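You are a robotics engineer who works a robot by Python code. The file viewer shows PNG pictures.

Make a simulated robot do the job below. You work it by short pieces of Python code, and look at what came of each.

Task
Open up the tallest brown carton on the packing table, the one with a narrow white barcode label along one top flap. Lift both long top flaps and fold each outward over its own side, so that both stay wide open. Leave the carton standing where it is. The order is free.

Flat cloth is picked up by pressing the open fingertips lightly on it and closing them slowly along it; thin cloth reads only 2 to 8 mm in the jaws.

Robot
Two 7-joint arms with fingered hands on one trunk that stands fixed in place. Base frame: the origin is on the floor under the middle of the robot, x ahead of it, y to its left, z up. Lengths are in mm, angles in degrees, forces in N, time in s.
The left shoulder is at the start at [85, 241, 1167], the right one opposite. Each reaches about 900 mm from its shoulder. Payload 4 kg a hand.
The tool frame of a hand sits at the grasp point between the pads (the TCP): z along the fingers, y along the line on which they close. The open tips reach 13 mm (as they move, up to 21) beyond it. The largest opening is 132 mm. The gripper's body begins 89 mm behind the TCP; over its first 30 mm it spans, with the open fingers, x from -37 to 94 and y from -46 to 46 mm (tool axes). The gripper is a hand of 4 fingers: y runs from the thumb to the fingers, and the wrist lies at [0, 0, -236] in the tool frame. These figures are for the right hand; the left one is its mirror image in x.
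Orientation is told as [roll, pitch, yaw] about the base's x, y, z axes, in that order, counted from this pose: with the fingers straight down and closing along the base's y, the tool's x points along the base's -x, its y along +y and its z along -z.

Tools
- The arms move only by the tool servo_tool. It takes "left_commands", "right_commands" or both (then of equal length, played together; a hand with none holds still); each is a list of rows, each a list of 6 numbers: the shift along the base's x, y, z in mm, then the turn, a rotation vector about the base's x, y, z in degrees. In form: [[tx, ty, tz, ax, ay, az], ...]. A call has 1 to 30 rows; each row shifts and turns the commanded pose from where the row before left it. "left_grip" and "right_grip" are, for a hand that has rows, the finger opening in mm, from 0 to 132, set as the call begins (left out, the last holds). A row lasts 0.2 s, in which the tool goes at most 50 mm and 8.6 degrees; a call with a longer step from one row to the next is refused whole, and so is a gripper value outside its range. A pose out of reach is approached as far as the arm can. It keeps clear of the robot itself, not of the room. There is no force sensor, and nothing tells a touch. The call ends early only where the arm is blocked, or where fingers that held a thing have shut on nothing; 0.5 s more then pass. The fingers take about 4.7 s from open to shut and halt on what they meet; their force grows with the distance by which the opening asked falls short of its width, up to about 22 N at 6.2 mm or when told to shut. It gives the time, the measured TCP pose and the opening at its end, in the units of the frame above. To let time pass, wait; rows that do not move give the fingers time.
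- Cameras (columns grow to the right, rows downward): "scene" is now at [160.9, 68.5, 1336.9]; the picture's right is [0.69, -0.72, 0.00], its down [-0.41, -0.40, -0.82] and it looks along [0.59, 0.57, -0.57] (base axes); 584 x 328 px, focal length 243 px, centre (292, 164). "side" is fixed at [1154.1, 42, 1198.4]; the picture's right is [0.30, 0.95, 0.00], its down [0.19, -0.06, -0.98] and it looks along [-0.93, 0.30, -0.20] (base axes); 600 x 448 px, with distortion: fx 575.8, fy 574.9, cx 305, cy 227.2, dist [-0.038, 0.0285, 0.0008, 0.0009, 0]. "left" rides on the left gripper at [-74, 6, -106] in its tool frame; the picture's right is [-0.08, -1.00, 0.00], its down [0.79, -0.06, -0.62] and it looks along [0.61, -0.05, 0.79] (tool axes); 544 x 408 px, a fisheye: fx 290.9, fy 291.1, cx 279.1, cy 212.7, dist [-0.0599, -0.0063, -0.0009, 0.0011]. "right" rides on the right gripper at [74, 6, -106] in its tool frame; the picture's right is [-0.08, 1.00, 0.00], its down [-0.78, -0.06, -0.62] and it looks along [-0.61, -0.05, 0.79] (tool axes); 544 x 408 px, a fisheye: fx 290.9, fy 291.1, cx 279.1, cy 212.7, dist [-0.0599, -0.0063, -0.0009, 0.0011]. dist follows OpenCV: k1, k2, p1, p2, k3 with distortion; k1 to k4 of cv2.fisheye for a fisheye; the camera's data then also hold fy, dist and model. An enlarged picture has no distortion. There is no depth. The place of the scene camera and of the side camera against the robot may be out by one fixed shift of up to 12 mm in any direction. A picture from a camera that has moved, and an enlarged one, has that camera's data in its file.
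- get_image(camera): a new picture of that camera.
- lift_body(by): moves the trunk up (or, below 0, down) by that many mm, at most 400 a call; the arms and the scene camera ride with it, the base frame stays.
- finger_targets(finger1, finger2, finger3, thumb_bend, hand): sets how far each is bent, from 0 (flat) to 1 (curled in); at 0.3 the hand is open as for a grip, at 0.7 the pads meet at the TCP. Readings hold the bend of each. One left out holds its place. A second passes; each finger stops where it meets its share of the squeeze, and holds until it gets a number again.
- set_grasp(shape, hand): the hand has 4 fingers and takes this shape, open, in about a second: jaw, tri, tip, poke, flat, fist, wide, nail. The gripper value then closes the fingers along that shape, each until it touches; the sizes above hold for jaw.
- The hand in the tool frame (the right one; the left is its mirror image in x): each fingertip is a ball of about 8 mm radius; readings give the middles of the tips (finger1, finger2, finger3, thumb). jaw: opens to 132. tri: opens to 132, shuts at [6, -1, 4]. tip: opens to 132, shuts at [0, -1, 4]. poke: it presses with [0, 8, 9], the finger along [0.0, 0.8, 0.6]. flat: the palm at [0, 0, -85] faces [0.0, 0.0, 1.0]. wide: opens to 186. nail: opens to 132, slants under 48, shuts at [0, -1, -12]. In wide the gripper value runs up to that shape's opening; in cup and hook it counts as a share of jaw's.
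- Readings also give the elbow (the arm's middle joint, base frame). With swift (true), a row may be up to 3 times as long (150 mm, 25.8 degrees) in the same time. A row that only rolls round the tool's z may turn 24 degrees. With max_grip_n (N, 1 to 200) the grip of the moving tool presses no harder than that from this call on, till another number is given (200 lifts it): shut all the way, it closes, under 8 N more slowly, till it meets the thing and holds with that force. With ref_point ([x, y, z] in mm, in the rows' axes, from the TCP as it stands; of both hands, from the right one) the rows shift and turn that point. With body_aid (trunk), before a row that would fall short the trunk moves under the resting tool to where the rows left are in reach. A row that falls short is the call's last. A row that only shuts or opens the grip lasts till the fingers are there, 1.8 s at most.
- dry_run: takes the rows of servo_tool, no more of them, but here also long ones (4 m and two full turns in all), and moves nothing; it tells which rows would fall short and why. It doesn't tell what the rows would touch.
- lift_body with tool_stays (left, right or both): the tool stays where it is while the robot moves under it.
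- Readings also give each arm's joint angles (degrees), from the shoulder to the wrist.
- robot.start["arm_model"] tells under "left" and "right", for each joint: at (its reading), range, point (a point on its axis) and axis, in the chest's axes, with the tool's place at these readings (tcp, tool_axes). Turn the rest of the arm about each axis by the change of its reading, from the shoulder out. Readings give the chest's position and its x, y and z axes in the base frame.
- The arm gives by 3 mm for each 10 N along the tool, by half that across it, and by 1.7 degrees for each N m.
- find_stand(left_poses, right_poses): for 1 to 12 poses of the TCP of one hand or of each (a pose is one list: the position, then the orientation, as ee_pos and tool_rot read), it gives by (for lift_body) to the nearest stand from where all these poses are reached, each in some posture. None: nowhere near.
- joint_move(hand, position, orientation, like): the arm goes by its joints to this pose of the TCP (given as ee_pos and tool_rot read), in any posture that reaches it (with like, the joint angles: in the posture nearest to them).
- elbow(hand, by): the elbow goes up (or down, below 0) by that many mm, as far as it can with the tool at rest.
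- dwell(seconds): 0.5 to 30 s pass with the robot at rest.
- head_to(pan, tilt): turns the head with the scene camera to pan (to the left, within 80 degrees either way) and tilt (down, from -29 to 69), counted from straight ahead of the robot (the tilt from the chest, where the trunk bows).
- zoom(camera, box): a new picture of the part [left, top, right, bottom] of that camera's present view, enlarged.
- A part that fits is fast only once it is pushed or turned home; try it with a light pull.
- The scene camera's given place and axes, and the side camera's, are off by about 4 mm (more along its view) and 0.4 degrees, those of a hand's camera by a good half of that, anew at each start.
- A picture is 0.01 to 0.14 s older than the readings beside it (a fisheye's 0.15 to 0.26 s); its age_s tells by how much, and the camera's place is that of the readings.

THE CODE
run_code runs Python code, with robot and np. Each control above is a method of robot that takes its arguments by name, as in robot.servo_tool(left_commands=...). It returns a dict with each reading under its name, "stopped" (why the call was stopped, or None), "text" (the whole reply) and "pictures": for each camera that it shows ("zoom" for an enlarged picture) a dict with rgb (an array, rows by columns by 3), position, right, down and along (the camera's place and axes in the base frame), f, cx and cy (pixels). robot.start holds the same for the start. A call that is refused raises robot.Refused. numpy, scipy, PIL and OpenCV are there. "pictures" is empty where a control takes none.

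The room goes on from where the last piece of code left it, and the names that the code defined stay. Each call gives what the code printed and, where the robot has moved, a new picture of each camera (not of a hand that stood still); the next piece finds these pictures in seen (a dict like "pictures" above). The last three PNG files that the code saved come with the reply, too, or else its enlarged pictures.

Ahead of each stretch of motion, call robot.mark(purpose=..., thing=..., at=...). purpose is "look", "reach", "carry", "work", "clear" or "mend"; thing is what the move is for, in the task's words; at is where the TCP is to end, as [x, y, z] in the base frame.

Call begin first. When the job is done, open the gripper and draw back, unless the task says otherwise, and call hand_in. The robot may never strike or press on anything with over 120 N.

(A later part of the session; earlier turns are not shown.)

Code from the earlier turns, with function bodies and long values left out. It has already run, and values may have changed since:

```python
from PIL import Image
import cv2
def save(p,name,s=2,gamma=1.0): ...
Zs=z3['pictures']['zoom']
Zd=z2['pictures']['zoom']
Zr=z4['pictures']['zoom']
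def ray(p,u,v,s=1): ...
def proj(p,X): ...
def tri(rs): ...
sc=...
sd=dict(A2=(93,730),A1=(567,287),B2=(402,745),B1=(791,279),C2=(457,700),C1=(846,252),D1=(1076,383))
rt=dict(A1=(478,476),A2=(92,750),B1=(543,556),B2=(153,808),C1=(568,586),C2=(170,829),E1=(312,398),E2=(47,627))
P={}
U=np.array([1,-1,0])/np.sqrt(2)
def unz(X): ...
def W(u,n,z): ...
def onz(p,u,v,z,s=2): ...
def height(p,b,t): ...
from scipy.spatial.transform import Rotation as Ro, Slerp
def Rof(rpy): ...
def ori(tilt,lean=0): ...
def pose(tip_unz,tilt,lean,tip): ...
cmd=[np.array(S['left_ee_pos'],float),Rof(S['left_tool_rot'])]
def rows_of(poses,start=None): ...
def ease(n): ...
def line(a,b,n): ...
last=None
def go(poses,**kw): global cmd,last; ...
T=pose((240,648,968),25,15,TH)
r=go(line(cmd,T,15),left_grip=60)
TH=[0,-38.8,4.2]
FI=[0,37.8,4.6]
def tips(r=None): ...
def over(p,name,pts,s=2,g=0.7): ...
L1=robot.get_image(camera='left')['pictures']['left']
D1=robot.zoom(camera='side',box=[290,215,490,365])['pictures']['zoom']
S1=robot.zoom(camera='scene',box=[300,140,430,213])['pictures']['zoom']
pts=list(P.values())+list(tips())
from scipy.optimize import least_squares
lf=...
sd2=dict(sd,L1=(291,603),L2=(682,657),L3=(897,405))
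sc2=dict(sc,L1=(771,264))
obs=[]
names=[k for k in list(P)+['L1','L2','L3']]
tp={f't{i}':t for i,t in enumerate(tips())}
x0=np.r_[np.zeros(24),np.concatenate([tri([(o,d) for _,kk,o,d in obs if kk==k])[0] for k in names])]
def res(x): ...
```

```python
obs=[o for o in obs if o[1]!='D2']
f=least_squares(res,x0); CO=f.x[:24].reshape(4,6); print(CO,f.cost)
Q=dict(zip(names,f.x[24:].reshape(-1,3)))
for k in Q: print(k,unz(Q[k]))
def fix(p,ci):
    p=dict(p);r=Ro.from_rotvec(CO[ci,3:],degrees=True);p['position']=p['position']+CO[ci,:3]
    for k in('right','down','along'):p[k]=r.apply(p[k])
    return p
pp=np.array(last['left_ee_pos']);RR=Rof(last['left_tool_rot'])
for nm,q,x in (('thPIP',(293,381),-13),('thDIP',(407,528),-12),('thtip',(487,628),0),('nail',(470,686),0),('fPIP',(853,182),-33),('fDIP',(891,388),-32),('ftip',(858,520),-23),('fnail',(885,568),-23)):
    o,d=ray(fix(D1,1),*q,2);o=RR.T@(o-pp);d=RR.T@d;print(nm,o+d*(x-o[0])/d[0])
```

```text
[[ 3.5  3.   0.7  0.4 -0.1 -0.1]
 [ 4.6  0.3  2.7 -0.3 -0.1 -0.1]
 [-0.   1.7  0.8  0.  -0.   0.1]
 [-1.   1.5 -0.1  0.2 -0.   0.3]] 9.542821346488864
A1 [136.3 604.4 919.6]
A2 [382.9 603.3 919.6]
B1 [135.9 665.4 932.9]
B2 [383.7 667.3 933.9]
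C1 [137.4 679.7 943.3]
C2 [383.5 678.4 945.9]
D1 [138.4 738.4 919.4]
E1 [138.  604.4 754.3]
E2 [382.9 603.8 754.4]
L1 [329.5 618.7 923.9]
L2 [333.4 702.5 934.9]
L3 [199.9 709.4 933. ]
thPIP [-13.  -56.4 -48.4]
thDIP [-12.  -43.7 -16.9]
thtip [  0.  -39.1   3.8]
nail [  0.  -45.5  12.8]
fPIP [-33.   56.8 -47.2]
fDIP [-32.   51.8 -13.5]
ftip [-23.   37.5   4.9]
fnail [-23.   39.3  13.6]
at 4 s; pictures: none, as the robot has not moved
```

```python
HF=np.array([736.,918.]); HN=np.array([605.,918.])
def far_tip(phi,r,off=10.5):
    a=np.radians(phi); return HF+r*np.array([-np.cos(a),np.sin(a)])+off*np.array([-np.sin(a),-np.cos(a)])
def near_tip(phi,r,off=9.5):
    a=np.radians(phi); return HN+r*np.array([np.cos(a),np.sin(a)])+off*np.array([np.sin(a),-np.cos(a)])
def fp(nz,tilt,u=240): return pose((u,nz[0],nz[1]),tilt,15,TH)
path=[fp((649,972),27),fp((655,965),31),fp((661,957),35.5),fp((665,949),39),fp((667.5,942),40),fp((670,936.5),40),fp((675,933),40),fp((680,933),40),
      fp(far_tip(32,54),40),fp(far_tip(39,52),40),fp(far_tip(47,52),39),fp(far_tip(55,52),38)]
print(np.array(rows_of(path)))
robot.mark(purpose='work',thing='far long top flap of the tallest carton',at=[float(x) for x in path[-1][0]])
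r=go(path)
def look(box=(250,248,550,448)):
    global LL,DD,SS
    LL=fix(robot.get_image(camera='left')['pictures']['left'],3)
    DD=fix(robot.zoom(camera='side',box=list(box))['pictures']['zoom'],1)
    SS=fix(robot.zoom(camera='scene',box=[270,140,470,253])['pictures']['zoom'],0)
    pts=[Q[k] for k in('A1','A2','D1','E1','E2','B1','B2')]+list(tips())
    over(LL,'a.png',pts,2);over(DD,'b.png',pts);over(SS,'c.png',pts)
look()
```

```text
[[ 2.9  0.6 -2.2  1.4 -1.4  0.5]
 [ 2.7  3.5 -4.8  2.7 -2.7  1. ]
 [ 2.4  3.3 -5.7  3.1 -3.1  1.2]
 [ 1.4  2.  -6.3  2.4 -2.4  0.9]
 [ 1.3  1.5 -6.5  0.7 -0.7  0.3]
 [ 1.8  1.8 -5.5  0.   0.   0. ]
 [ 3.5  3.5 -3.5  0.   0.   0. ]
 [ 3.5  3.5  0.   0.   0.   0. ]
 [ 3.3  3.3  4.7  0.   0.   0. ]
 [ 3.1  3.1  4.9  0.   0.   0. ]
 [ 3.2  3.   5.8 -0.7  0.7 -0.3]
 [ 3.8  3.6  5.2 -0.7  0.7 -0.3]]
stopped None t 6.3 err unz [0.8 1.8 1.1] rot err [ 0.1 -0.3 -0. ] grip 60.2
tips tool [[-22.6, 37.9, 4.5], [0.8, 37.6, 4.4], [23.2, 38.0, 4.8], [-0.1, -39.6, 2.2]] bend [0.52, 0.52, 0.52, 0.52]
tips unz [array([ 250.4,  759.8, 1007.1]), array([ 227.9,  759.6, 1000.9]), array([206.3, 760.2, 995. ]), array([240.7, 697.6, 956.6])]
joints [144.2, -8.3, -13.8, 103.1, 43.7, 3.0, 6.6] elbow [340.0, 197.9, 1392.5]
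at 6 s; pictures: scene, left, side, a.png, b.png, c.png
```

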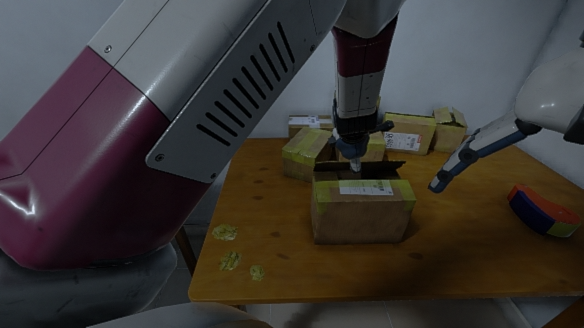

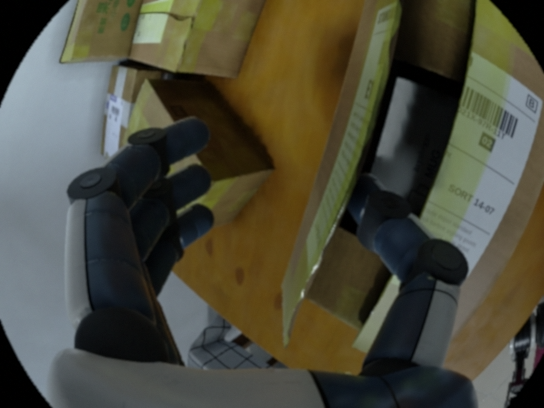

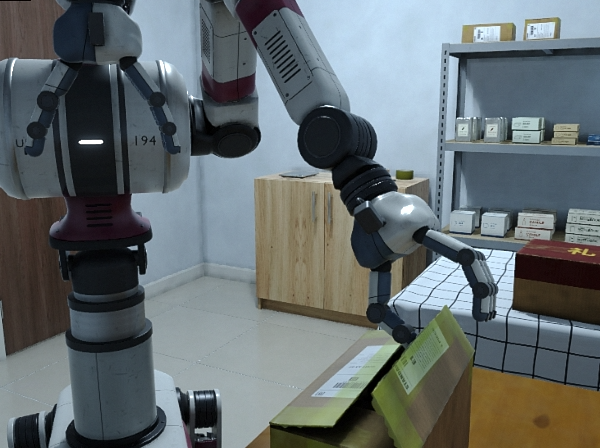

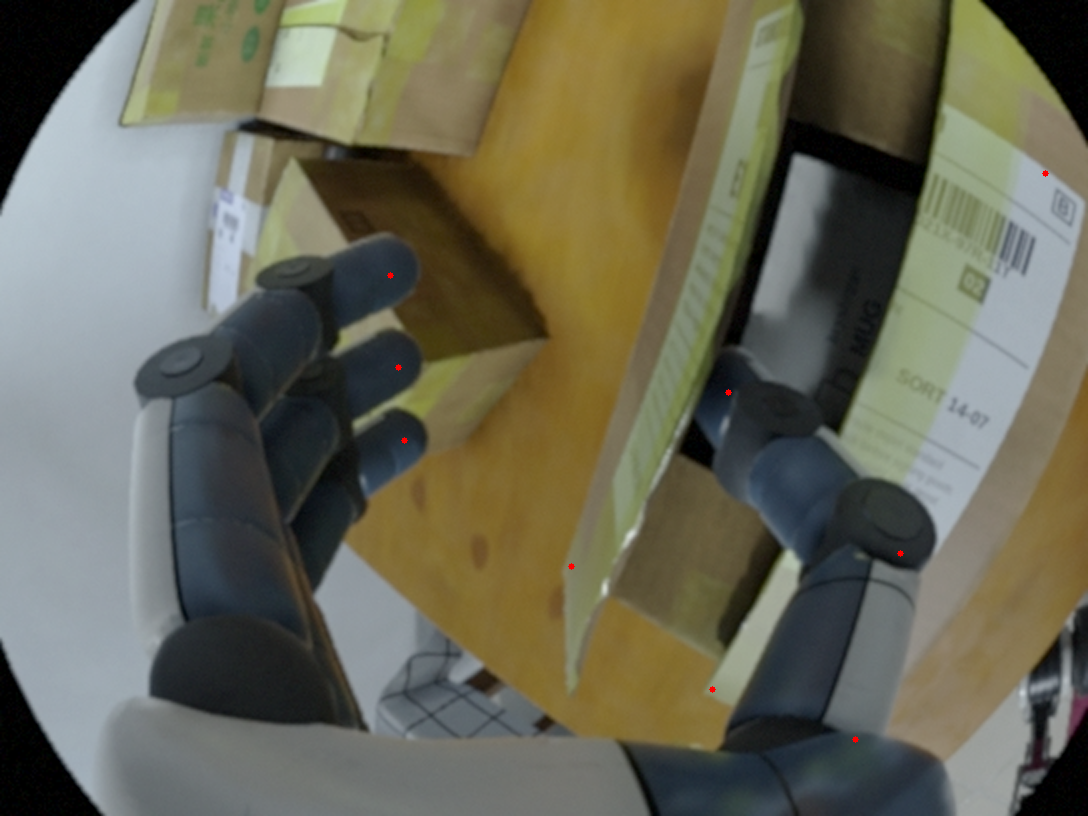

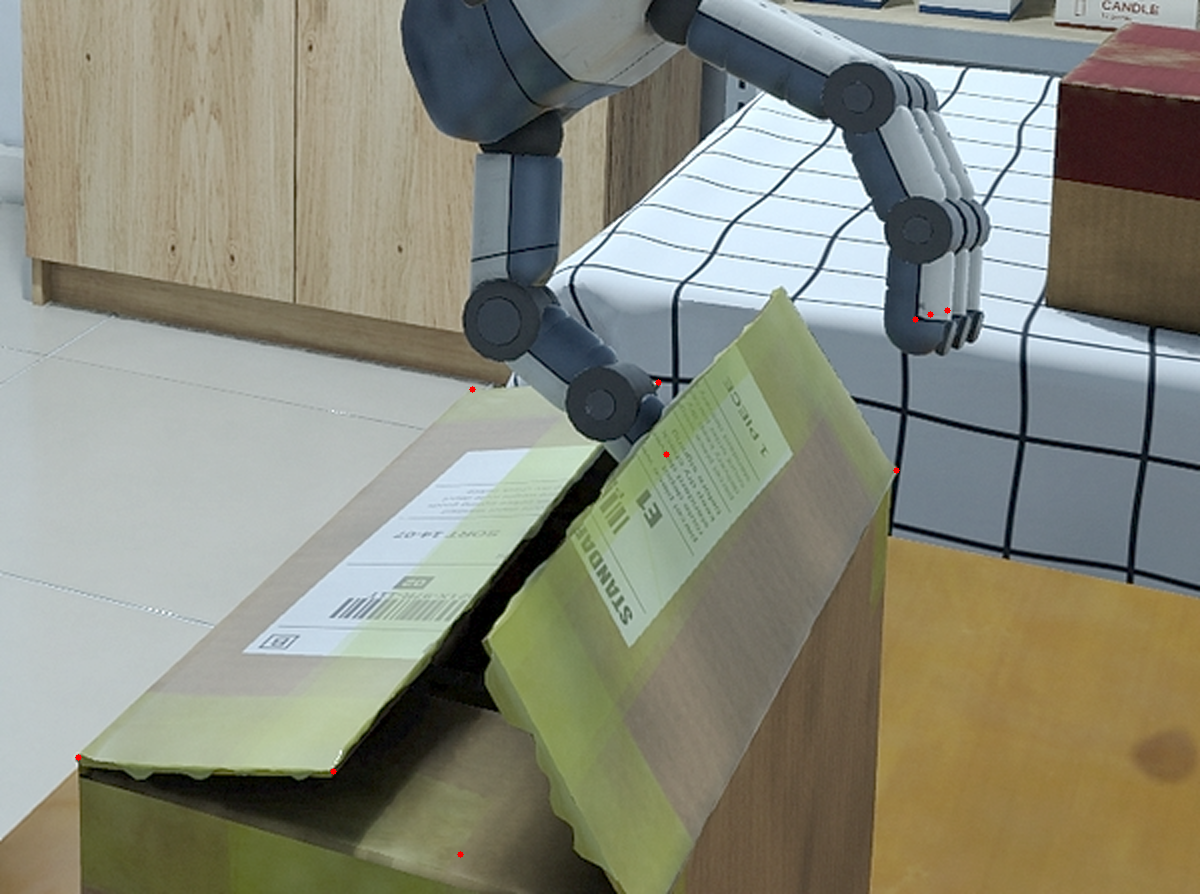

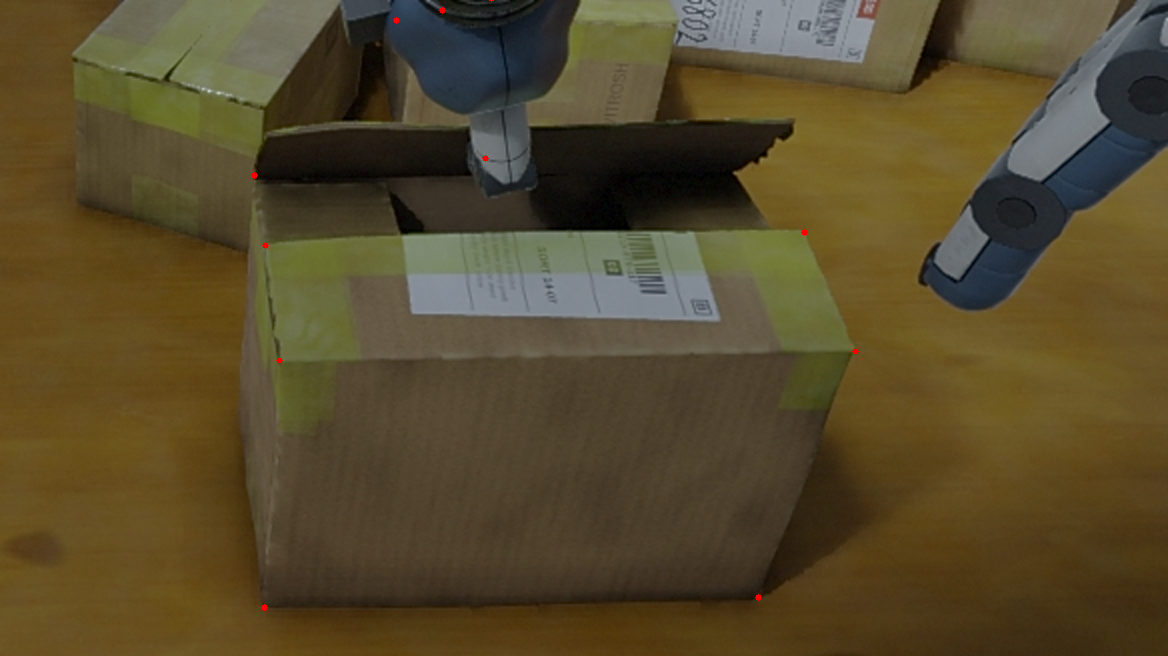

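```python
def ftilt(phi): return np.interp(phi,[55,150,230],[38,23,10])
path=[fp(far_tip(a,50)+[-1,0],ftilt(a)) for a in np.linspace(55,150,12)[1:]]
robot.mark(purpose='work',thing='far long top flap of the tallest carton',at=[float(x) for x in path[-1][0]])
r=go(path)
look()
```

```text
stopped None t 8.9 err unz [ 0.4 -0.2 -0.3] rot err [-0.1  0.2  0.2] grip 60.0
tips tool [[-22.6, 37.9, 4.5], [0.8, 37.6, 4.4], [23.2, 38.0, 4.8], [-0.1, -39.6, 2.2]] bend [0.52, 0.52, 0.52, 0.52]
tips unz [array([254.4, 843.7, 986.2]), array([231.8, 843.3, 980.2]), array([210.2, 843.7, 974.2]), array([240.2, 771.3, 953.4])]
joints [131.7, 0.1, -24.8, 73.5, 38.3, -30.3, 9.0] elbow [381.4, 254.3, 1335.6]
at 9 s; pictures: scene, left, side, a.png, b.png, c.png
```

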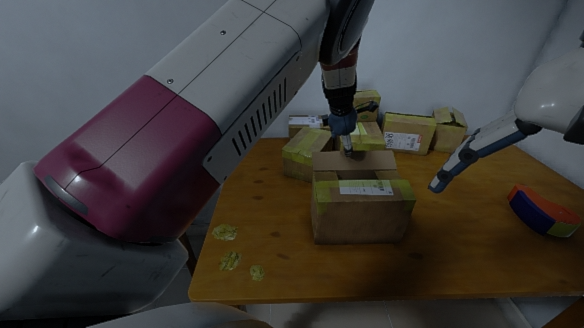

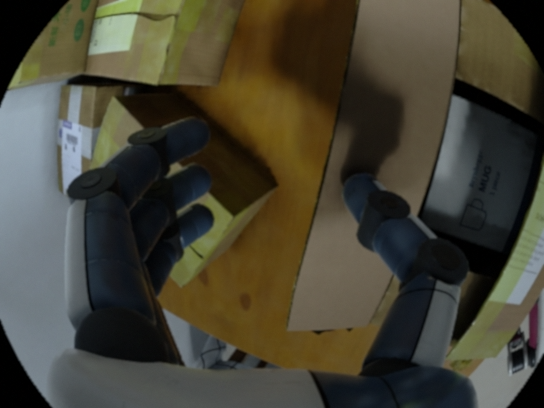

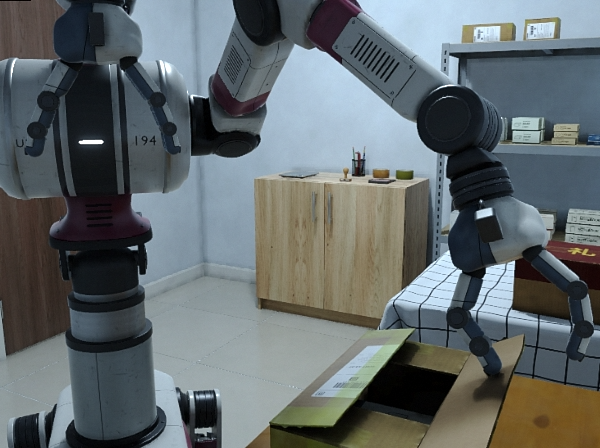

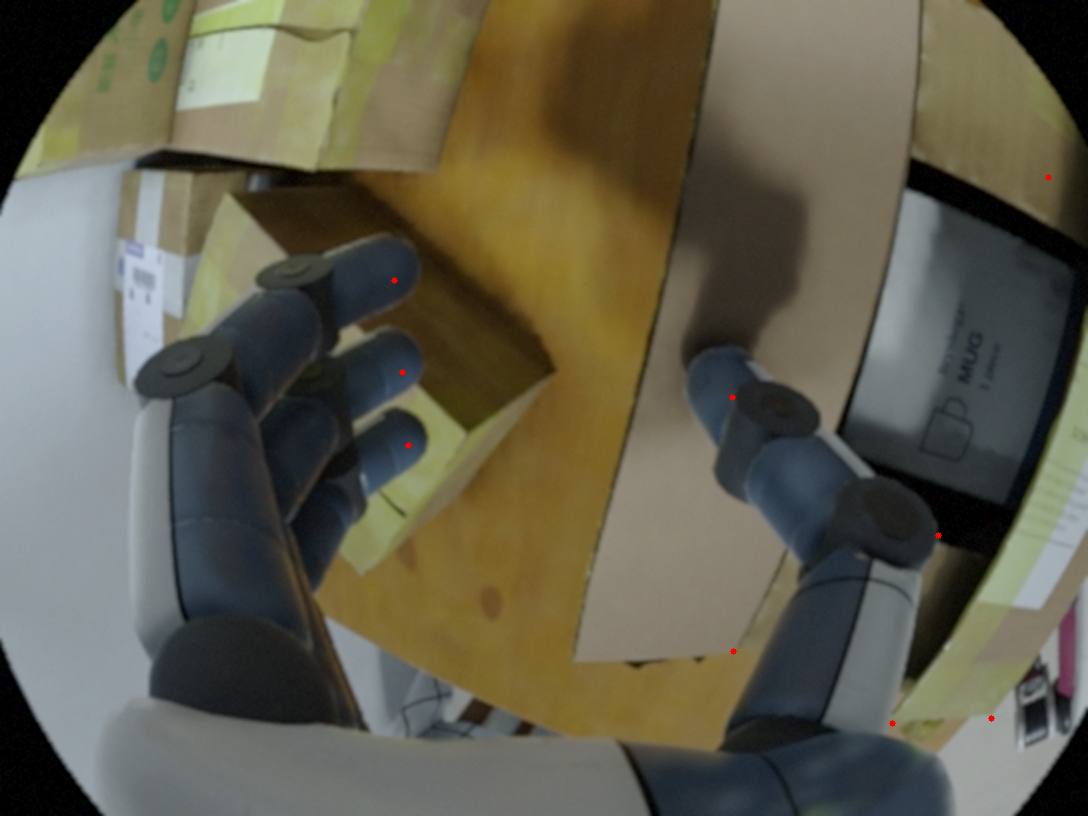

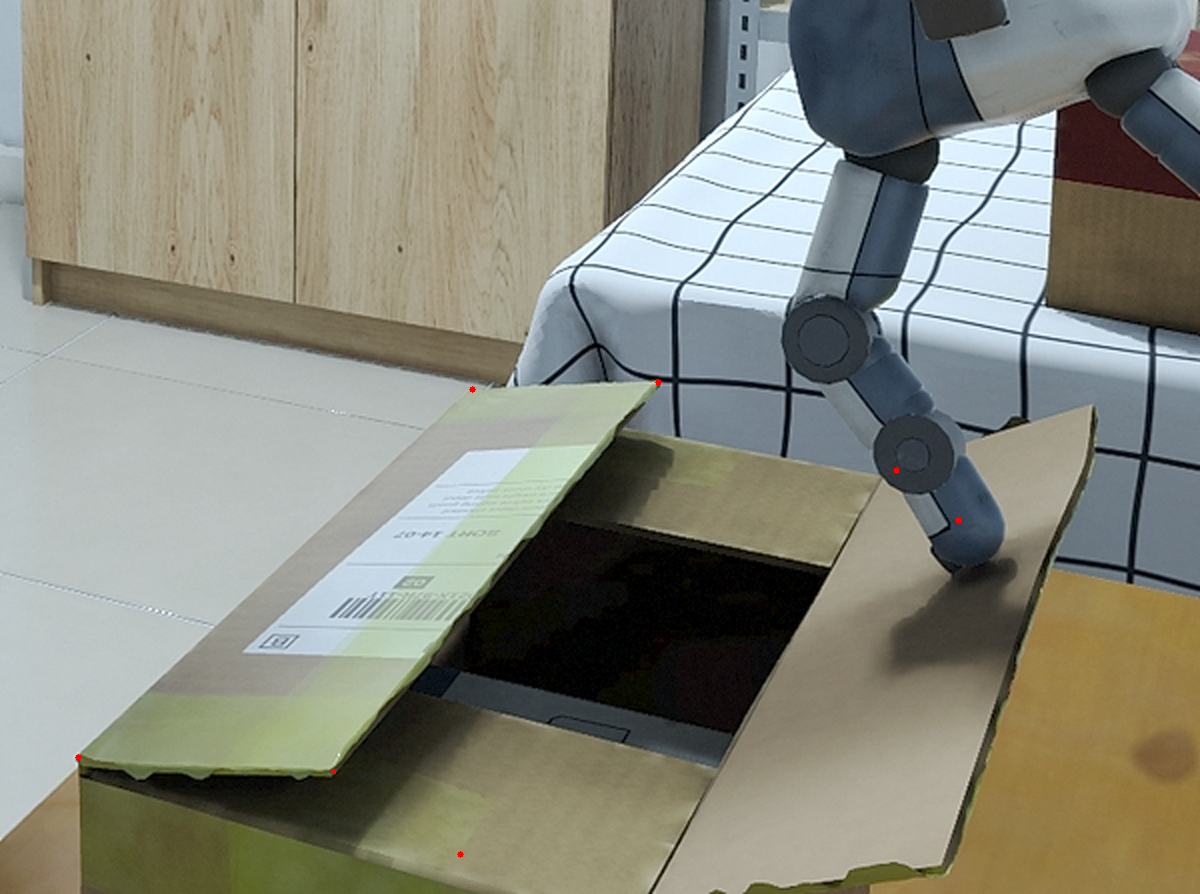

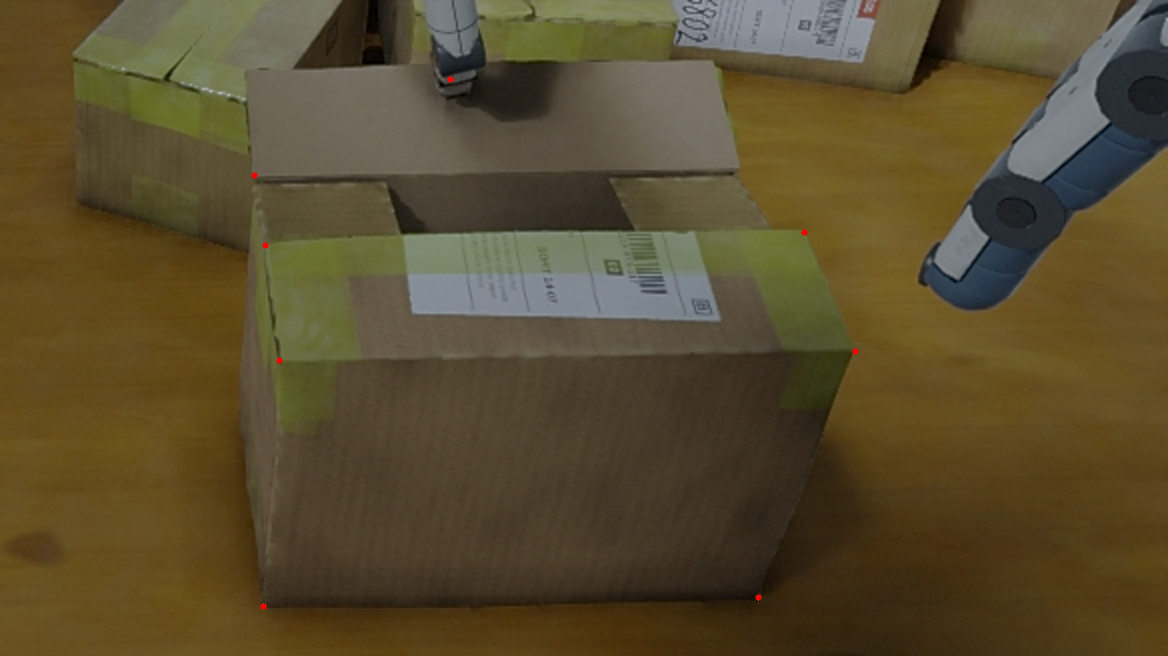

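```python
path=[fp(far_tip(a,50)+[-1,0],ftilt(a)) for a in np.linspace(150,198,7)[1:]]
robot.mark(purpose='work',thing='far long top flap of the tallest carton',at=[float(x) for x in path[-1][0]])
r=go(path)
look()
```

```text
stopped None t 10.6 err unz [ 2.9  1.7 12.3] rot err [-0.3 -0.3  0.2] grip 51.3
tips tool [[-22.6, 37.9, 4.5], [0.8, 37.6, 4.4], [23.2, 38.0, 4.8], [0.0, -25.9, 0.9]] bend [0.52, 0.52, 0.52, 0.57]
tips unz [array([259.4, 861.7, 950. ]), array([236.8, 861.3, 943.8]), array([215.3, 861.7, 937.6]), array([241.3, 799.1, 931.2])]
joints [122.9, 6.0, -24.5, 57.8, 36.4, -42.6, 10.9] elbow [405.0, 288.4, 1290.0]
at 11 s; pictures: scene, left, side, a.png, b.png, c.png
```

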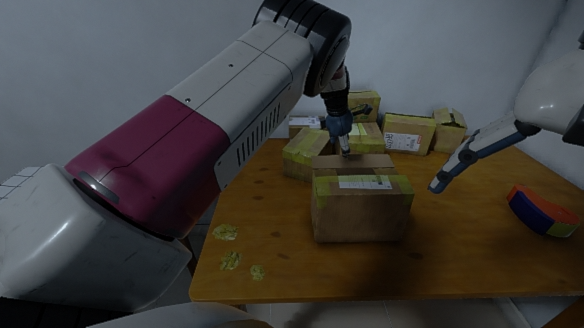

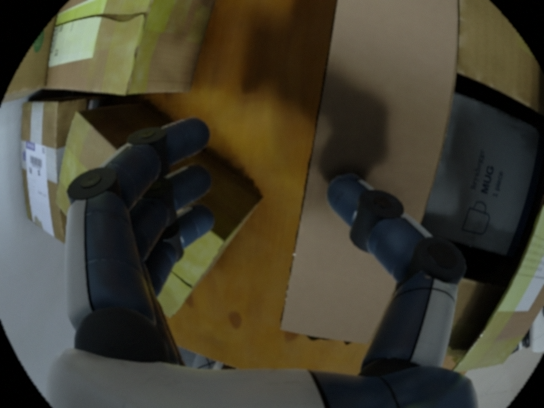

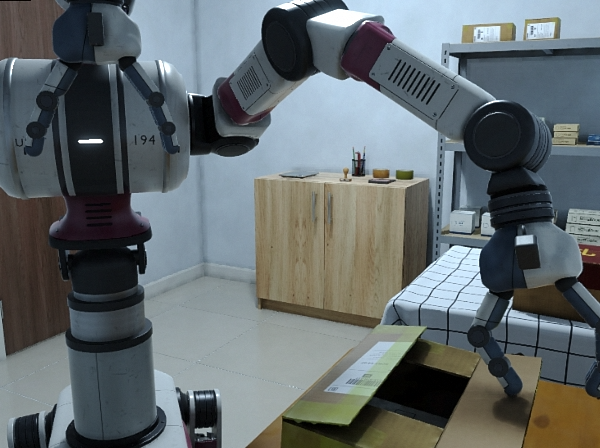

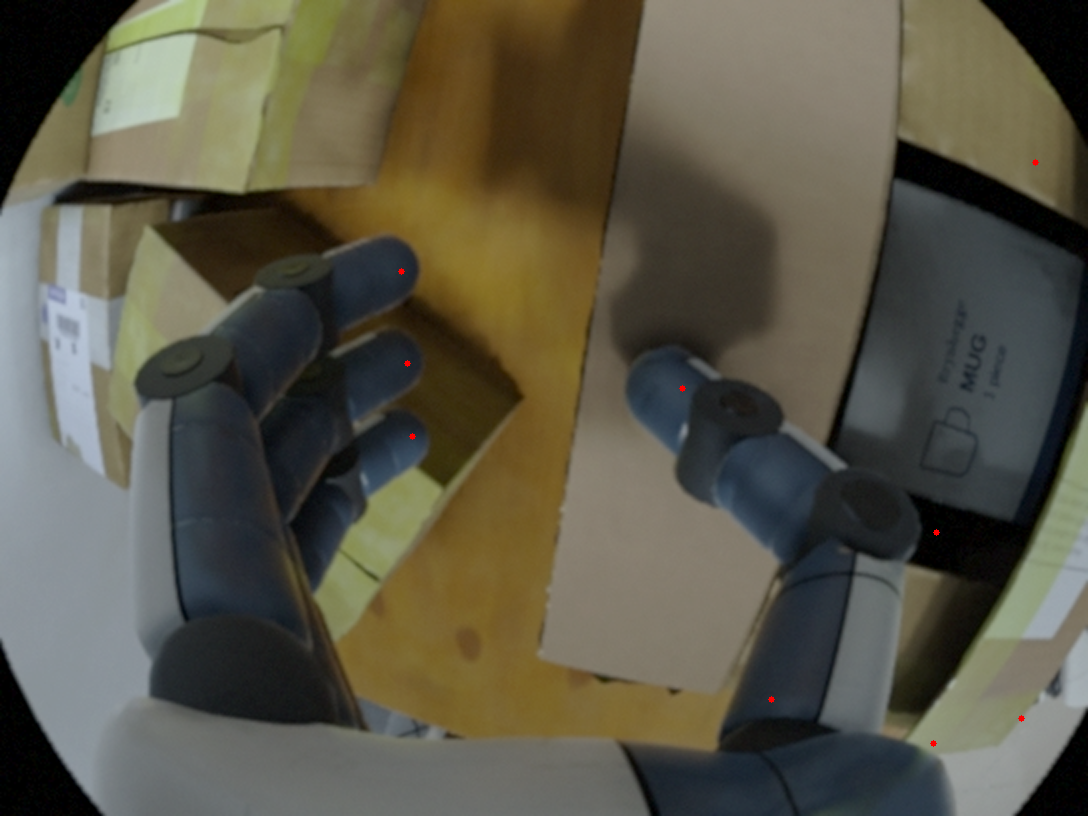

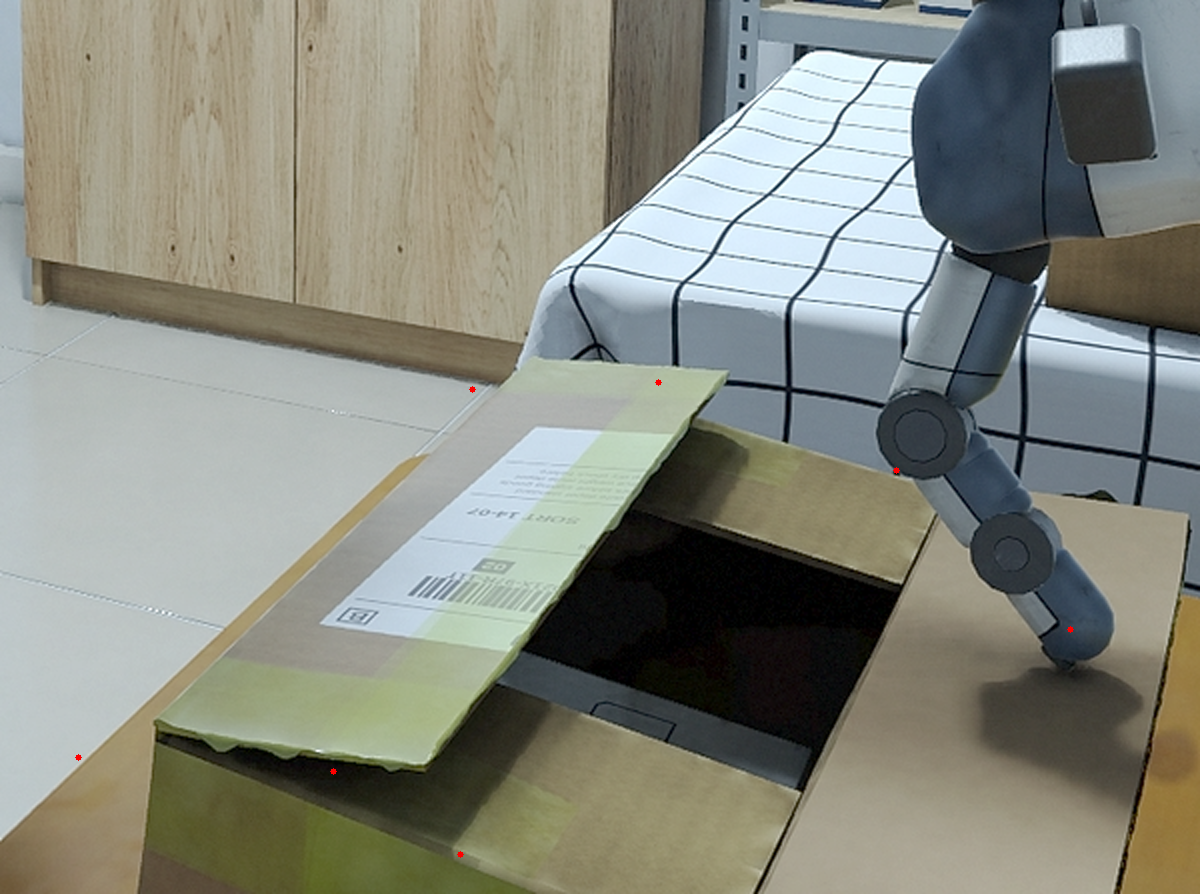

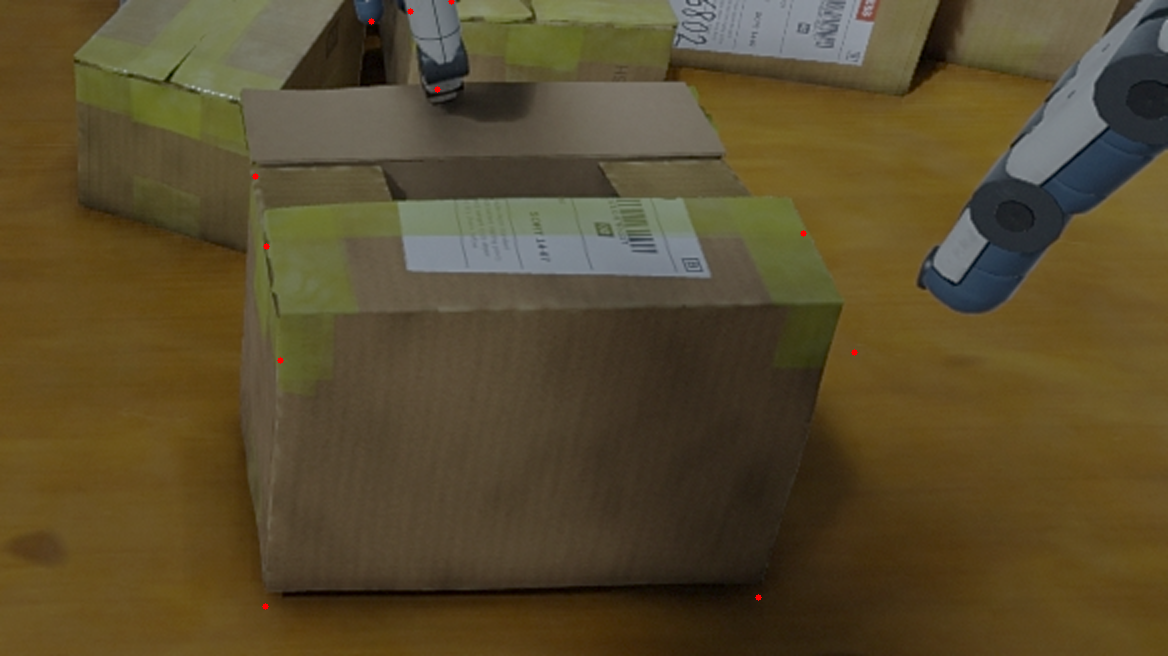

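```python
def onu(p,q,u,s=2):
    o,d=ray(p,*q,s); return unz(o+d*(u-o@U)/(d@U))
c=onu(DD,(1188,514),137);h=onu(DD,(942,492),137);a=onu(DD,(530,358),137)
print(c,h,a,'carton tilt',np.degrees(np.arctan2(a[2]-h[2],h[1]-a[1])),'flap world',180-np.degrees(np.arctan2(c[2]-h[2],c[1]-h[1])))
path=[fp(far_tip(a,50)+[-1,0],ftilt(a)) for a in (194,189,184,180,176,172,168,164,160)]
robot.mark(purpose='mend',thing='tallest carton, tilted by pressing its far flap',at=[float(x) for x in path[-1][0]])
r=go(path)
look((255,248,555,448))
```

```text
[137.  818.  921.5] [137.  751.6 914.5] [137.  624.  933.9] carton tilt 8.614126378345992 flap world 173.97921629785824
stopped None t 14.5 err unz [ 1.1 -1.3  0.6] rot err [-0.3 -0.1 -0.1] grip 60.0
tips tool [[-22.6, 37.9, 4.5], [0.8, 37.6, 4.4], [23.2, 38.0, 4.8], [-0.1, -40.8, 4.1]] bend [0.52, 0.52, 0.52, 0.52]
tips unz [array([255.7, 848.6, 978.1]), array([233.2, 848.3, 971.9]), array([211.6, 848.9, 965.8]), array([241.3, 775.1, 945.1])]
joints [129.5, 1.4, -25.4, 69.9, 39.5, -33.2, 7.8] elbow [391.4, 264.0, 1323.2]
at 15 s; pictures: scene, left, side, a.png, b.png, c.png
```

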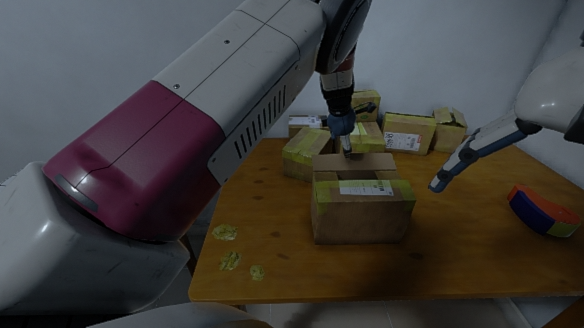

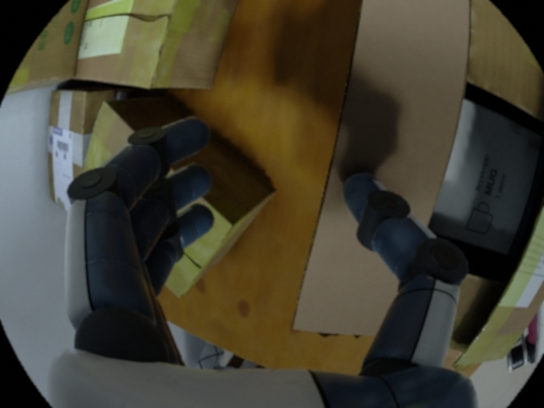

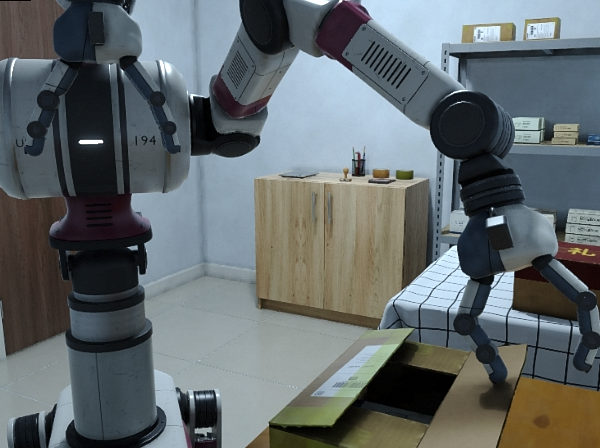

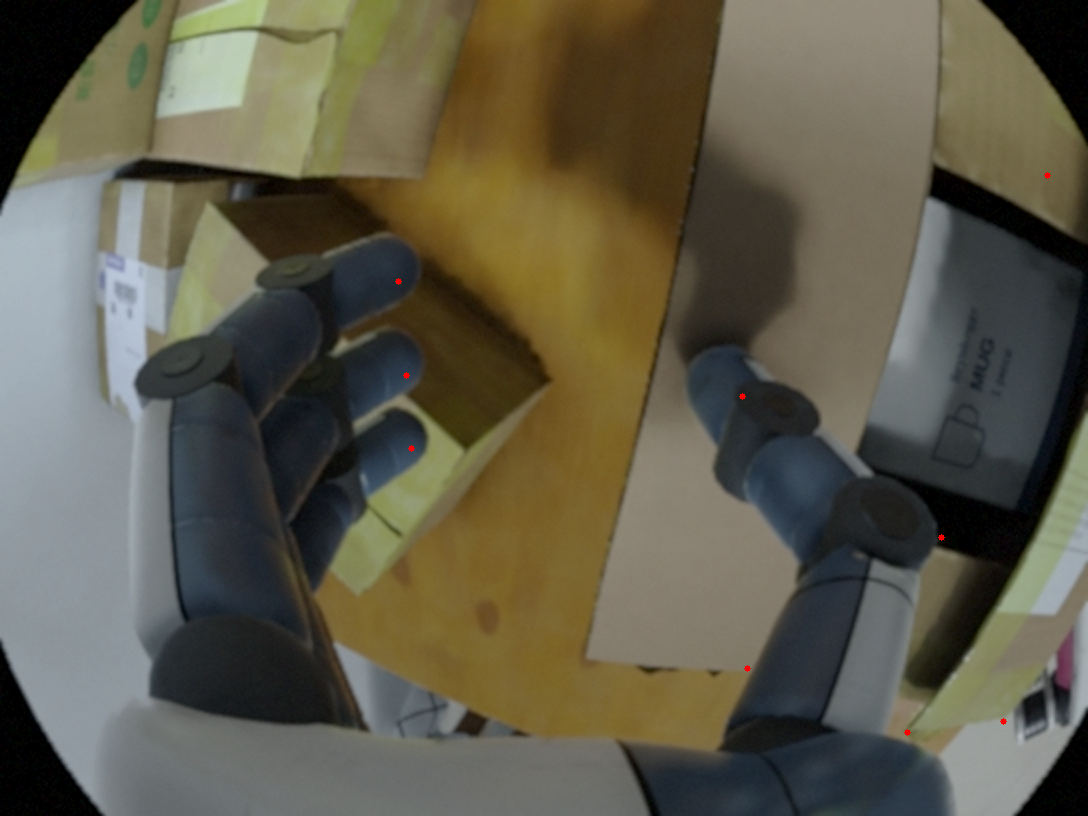

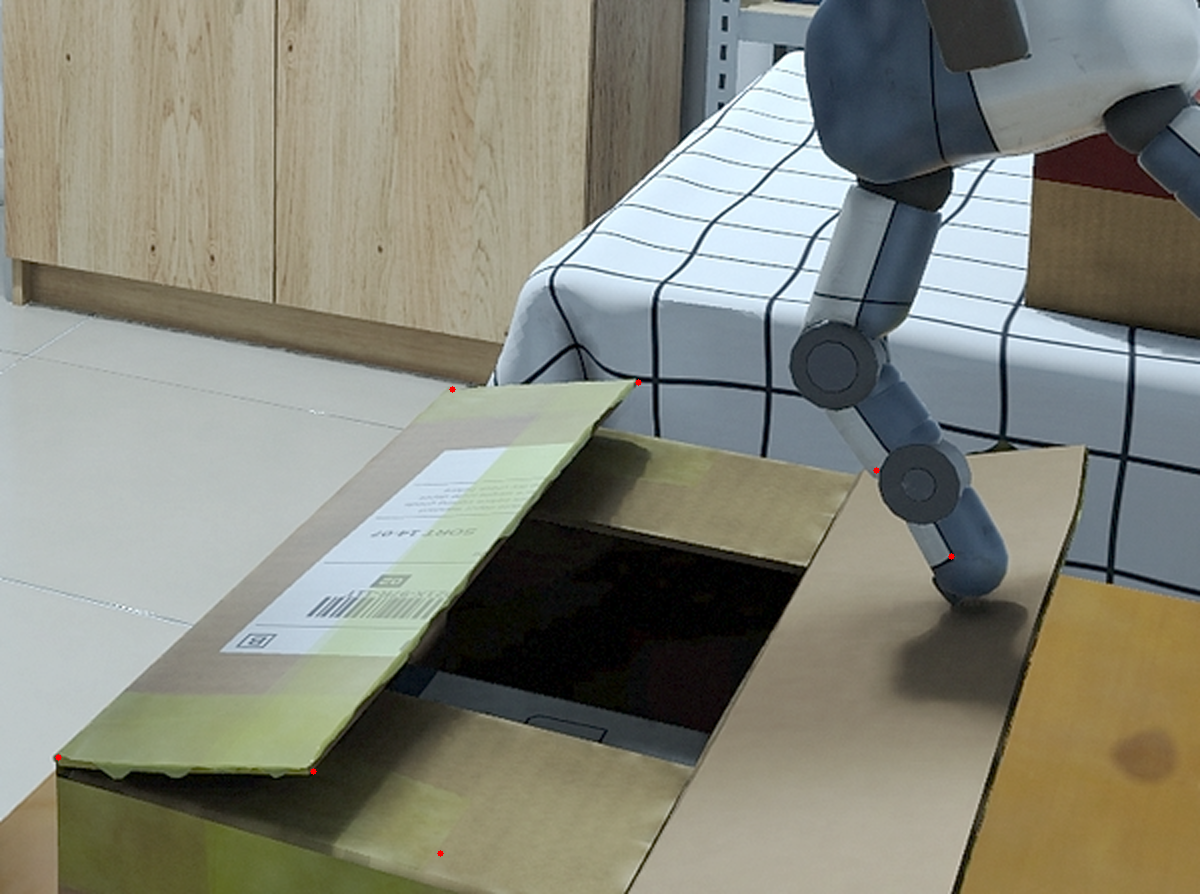

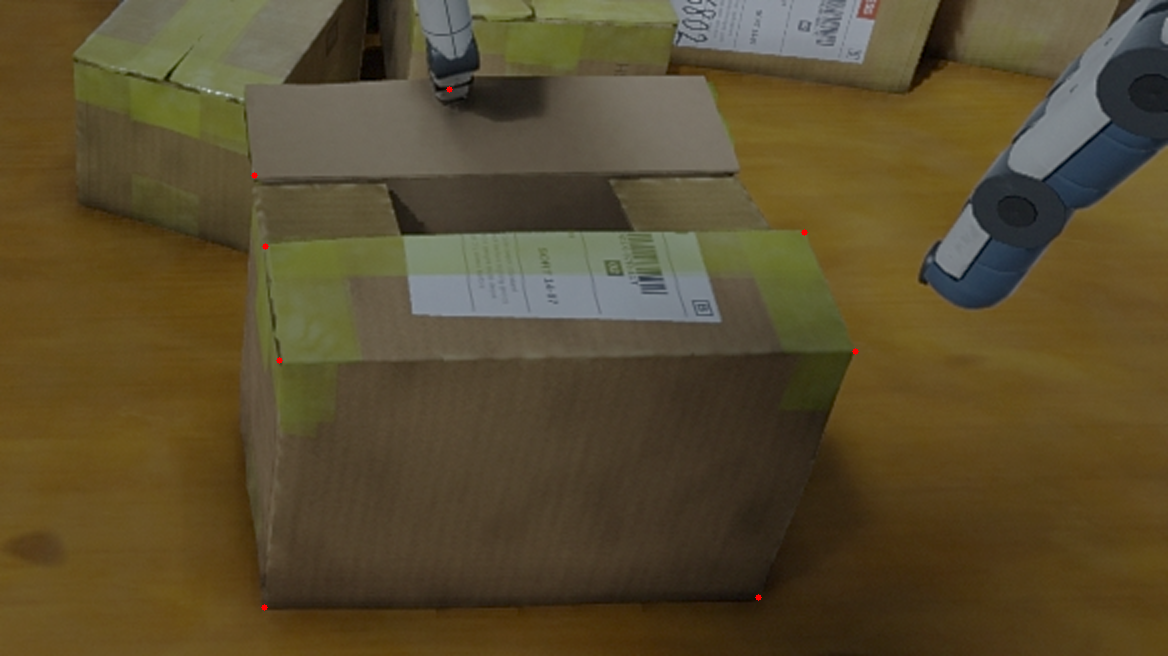

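```python
c=onu(DD,(1085,447),137);print(c,180-np.degrees(np.arctan2(c[2]-919.5,c[1]-735.5)))
from scipy.interpolate import PchipInterpolator as PC
def npz(n,z,tilt,lean=0,u=256): return pose((u,n,z),tilt,lean,FI)
f0=unz(cmd[0]+cmd[1]@FI);print(f0)
K=np.array([[f0[1],f0[2],ftilt(160),15,f0[0]],[838,996,20,14.5,235],[800,1016,10,10,242],[735,1004,-6,3,252]])
cv=PC([0,.3,.62,1],K)
path=[npz(*cv(t)) for t in np.linspace(0,1,11)[1:]]
print(np.array(rows_of(path)))
robot.mark(purpose='reach',thing='near long top flap of the tallest carton',at=[float(x) for x in npz(660,915,-18)[0]])
r=go(path)
look((255,248,555,448))
```

```text
[137.  795.1 937.1] 163.58546845450684
[232.9 849.9 971.6]
[[ -1.1  -1.5   8.9  -0.1   0.2  -0. ]
 [ -2.7  -3.6   8.5  -0.2   0.5  -0.1]
 [ -3.5  -4.7   7.9  -0.3   0.7  -0.2]
 [ -5.4  -7.1   9.2  -0.7   1.9  -0.5]
 [ -7.9 -10.3   9.8  -1.3   3.5  -0.8]
 [ -8.8 -11.5   6.7  -1.5   3.9  -0.8]
 [ -8.9 -11.7   2.3  -1.4   3.7  -0.6]
 [ -9.8 -13.    1.1  -1.6   4.1  -0.5]
 [-10.6 -14.2  -0.8  -1.7   4.4  -0.5]
 [-11.2 -15.2  -3.5  -1.9   4.7  -0.3]]
stopped None t 17.0 err unz [ 1.7  1.5 -0.1] rot err [ 0.4 -0.1  0. ] grip 59.6
tips tool [[-22.6, 37.9, 4.5], [0.8, 37.6, 4.4], [23.2, 38.0, 4.8], [-1.3, -38.7, 4.1]] bend [0.52, 0.52, 0.52, 0.52]
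tips unz [array([ 276.2,  736.7, 1005.3]), array([ 252.8,  736.4, 1004.3]), array([ 230.5,  736.7, 1002.7]), array([ 254.5,  660.5, 1012.2])]
joints [129.4, -2.8, -27.1, 56.3, 30.7, -75.0, 21.5] elbow [390.8, 236.0, 1327.0]
at 17 s; pictures: scene, left, side, a.png, b.png, c.png
```

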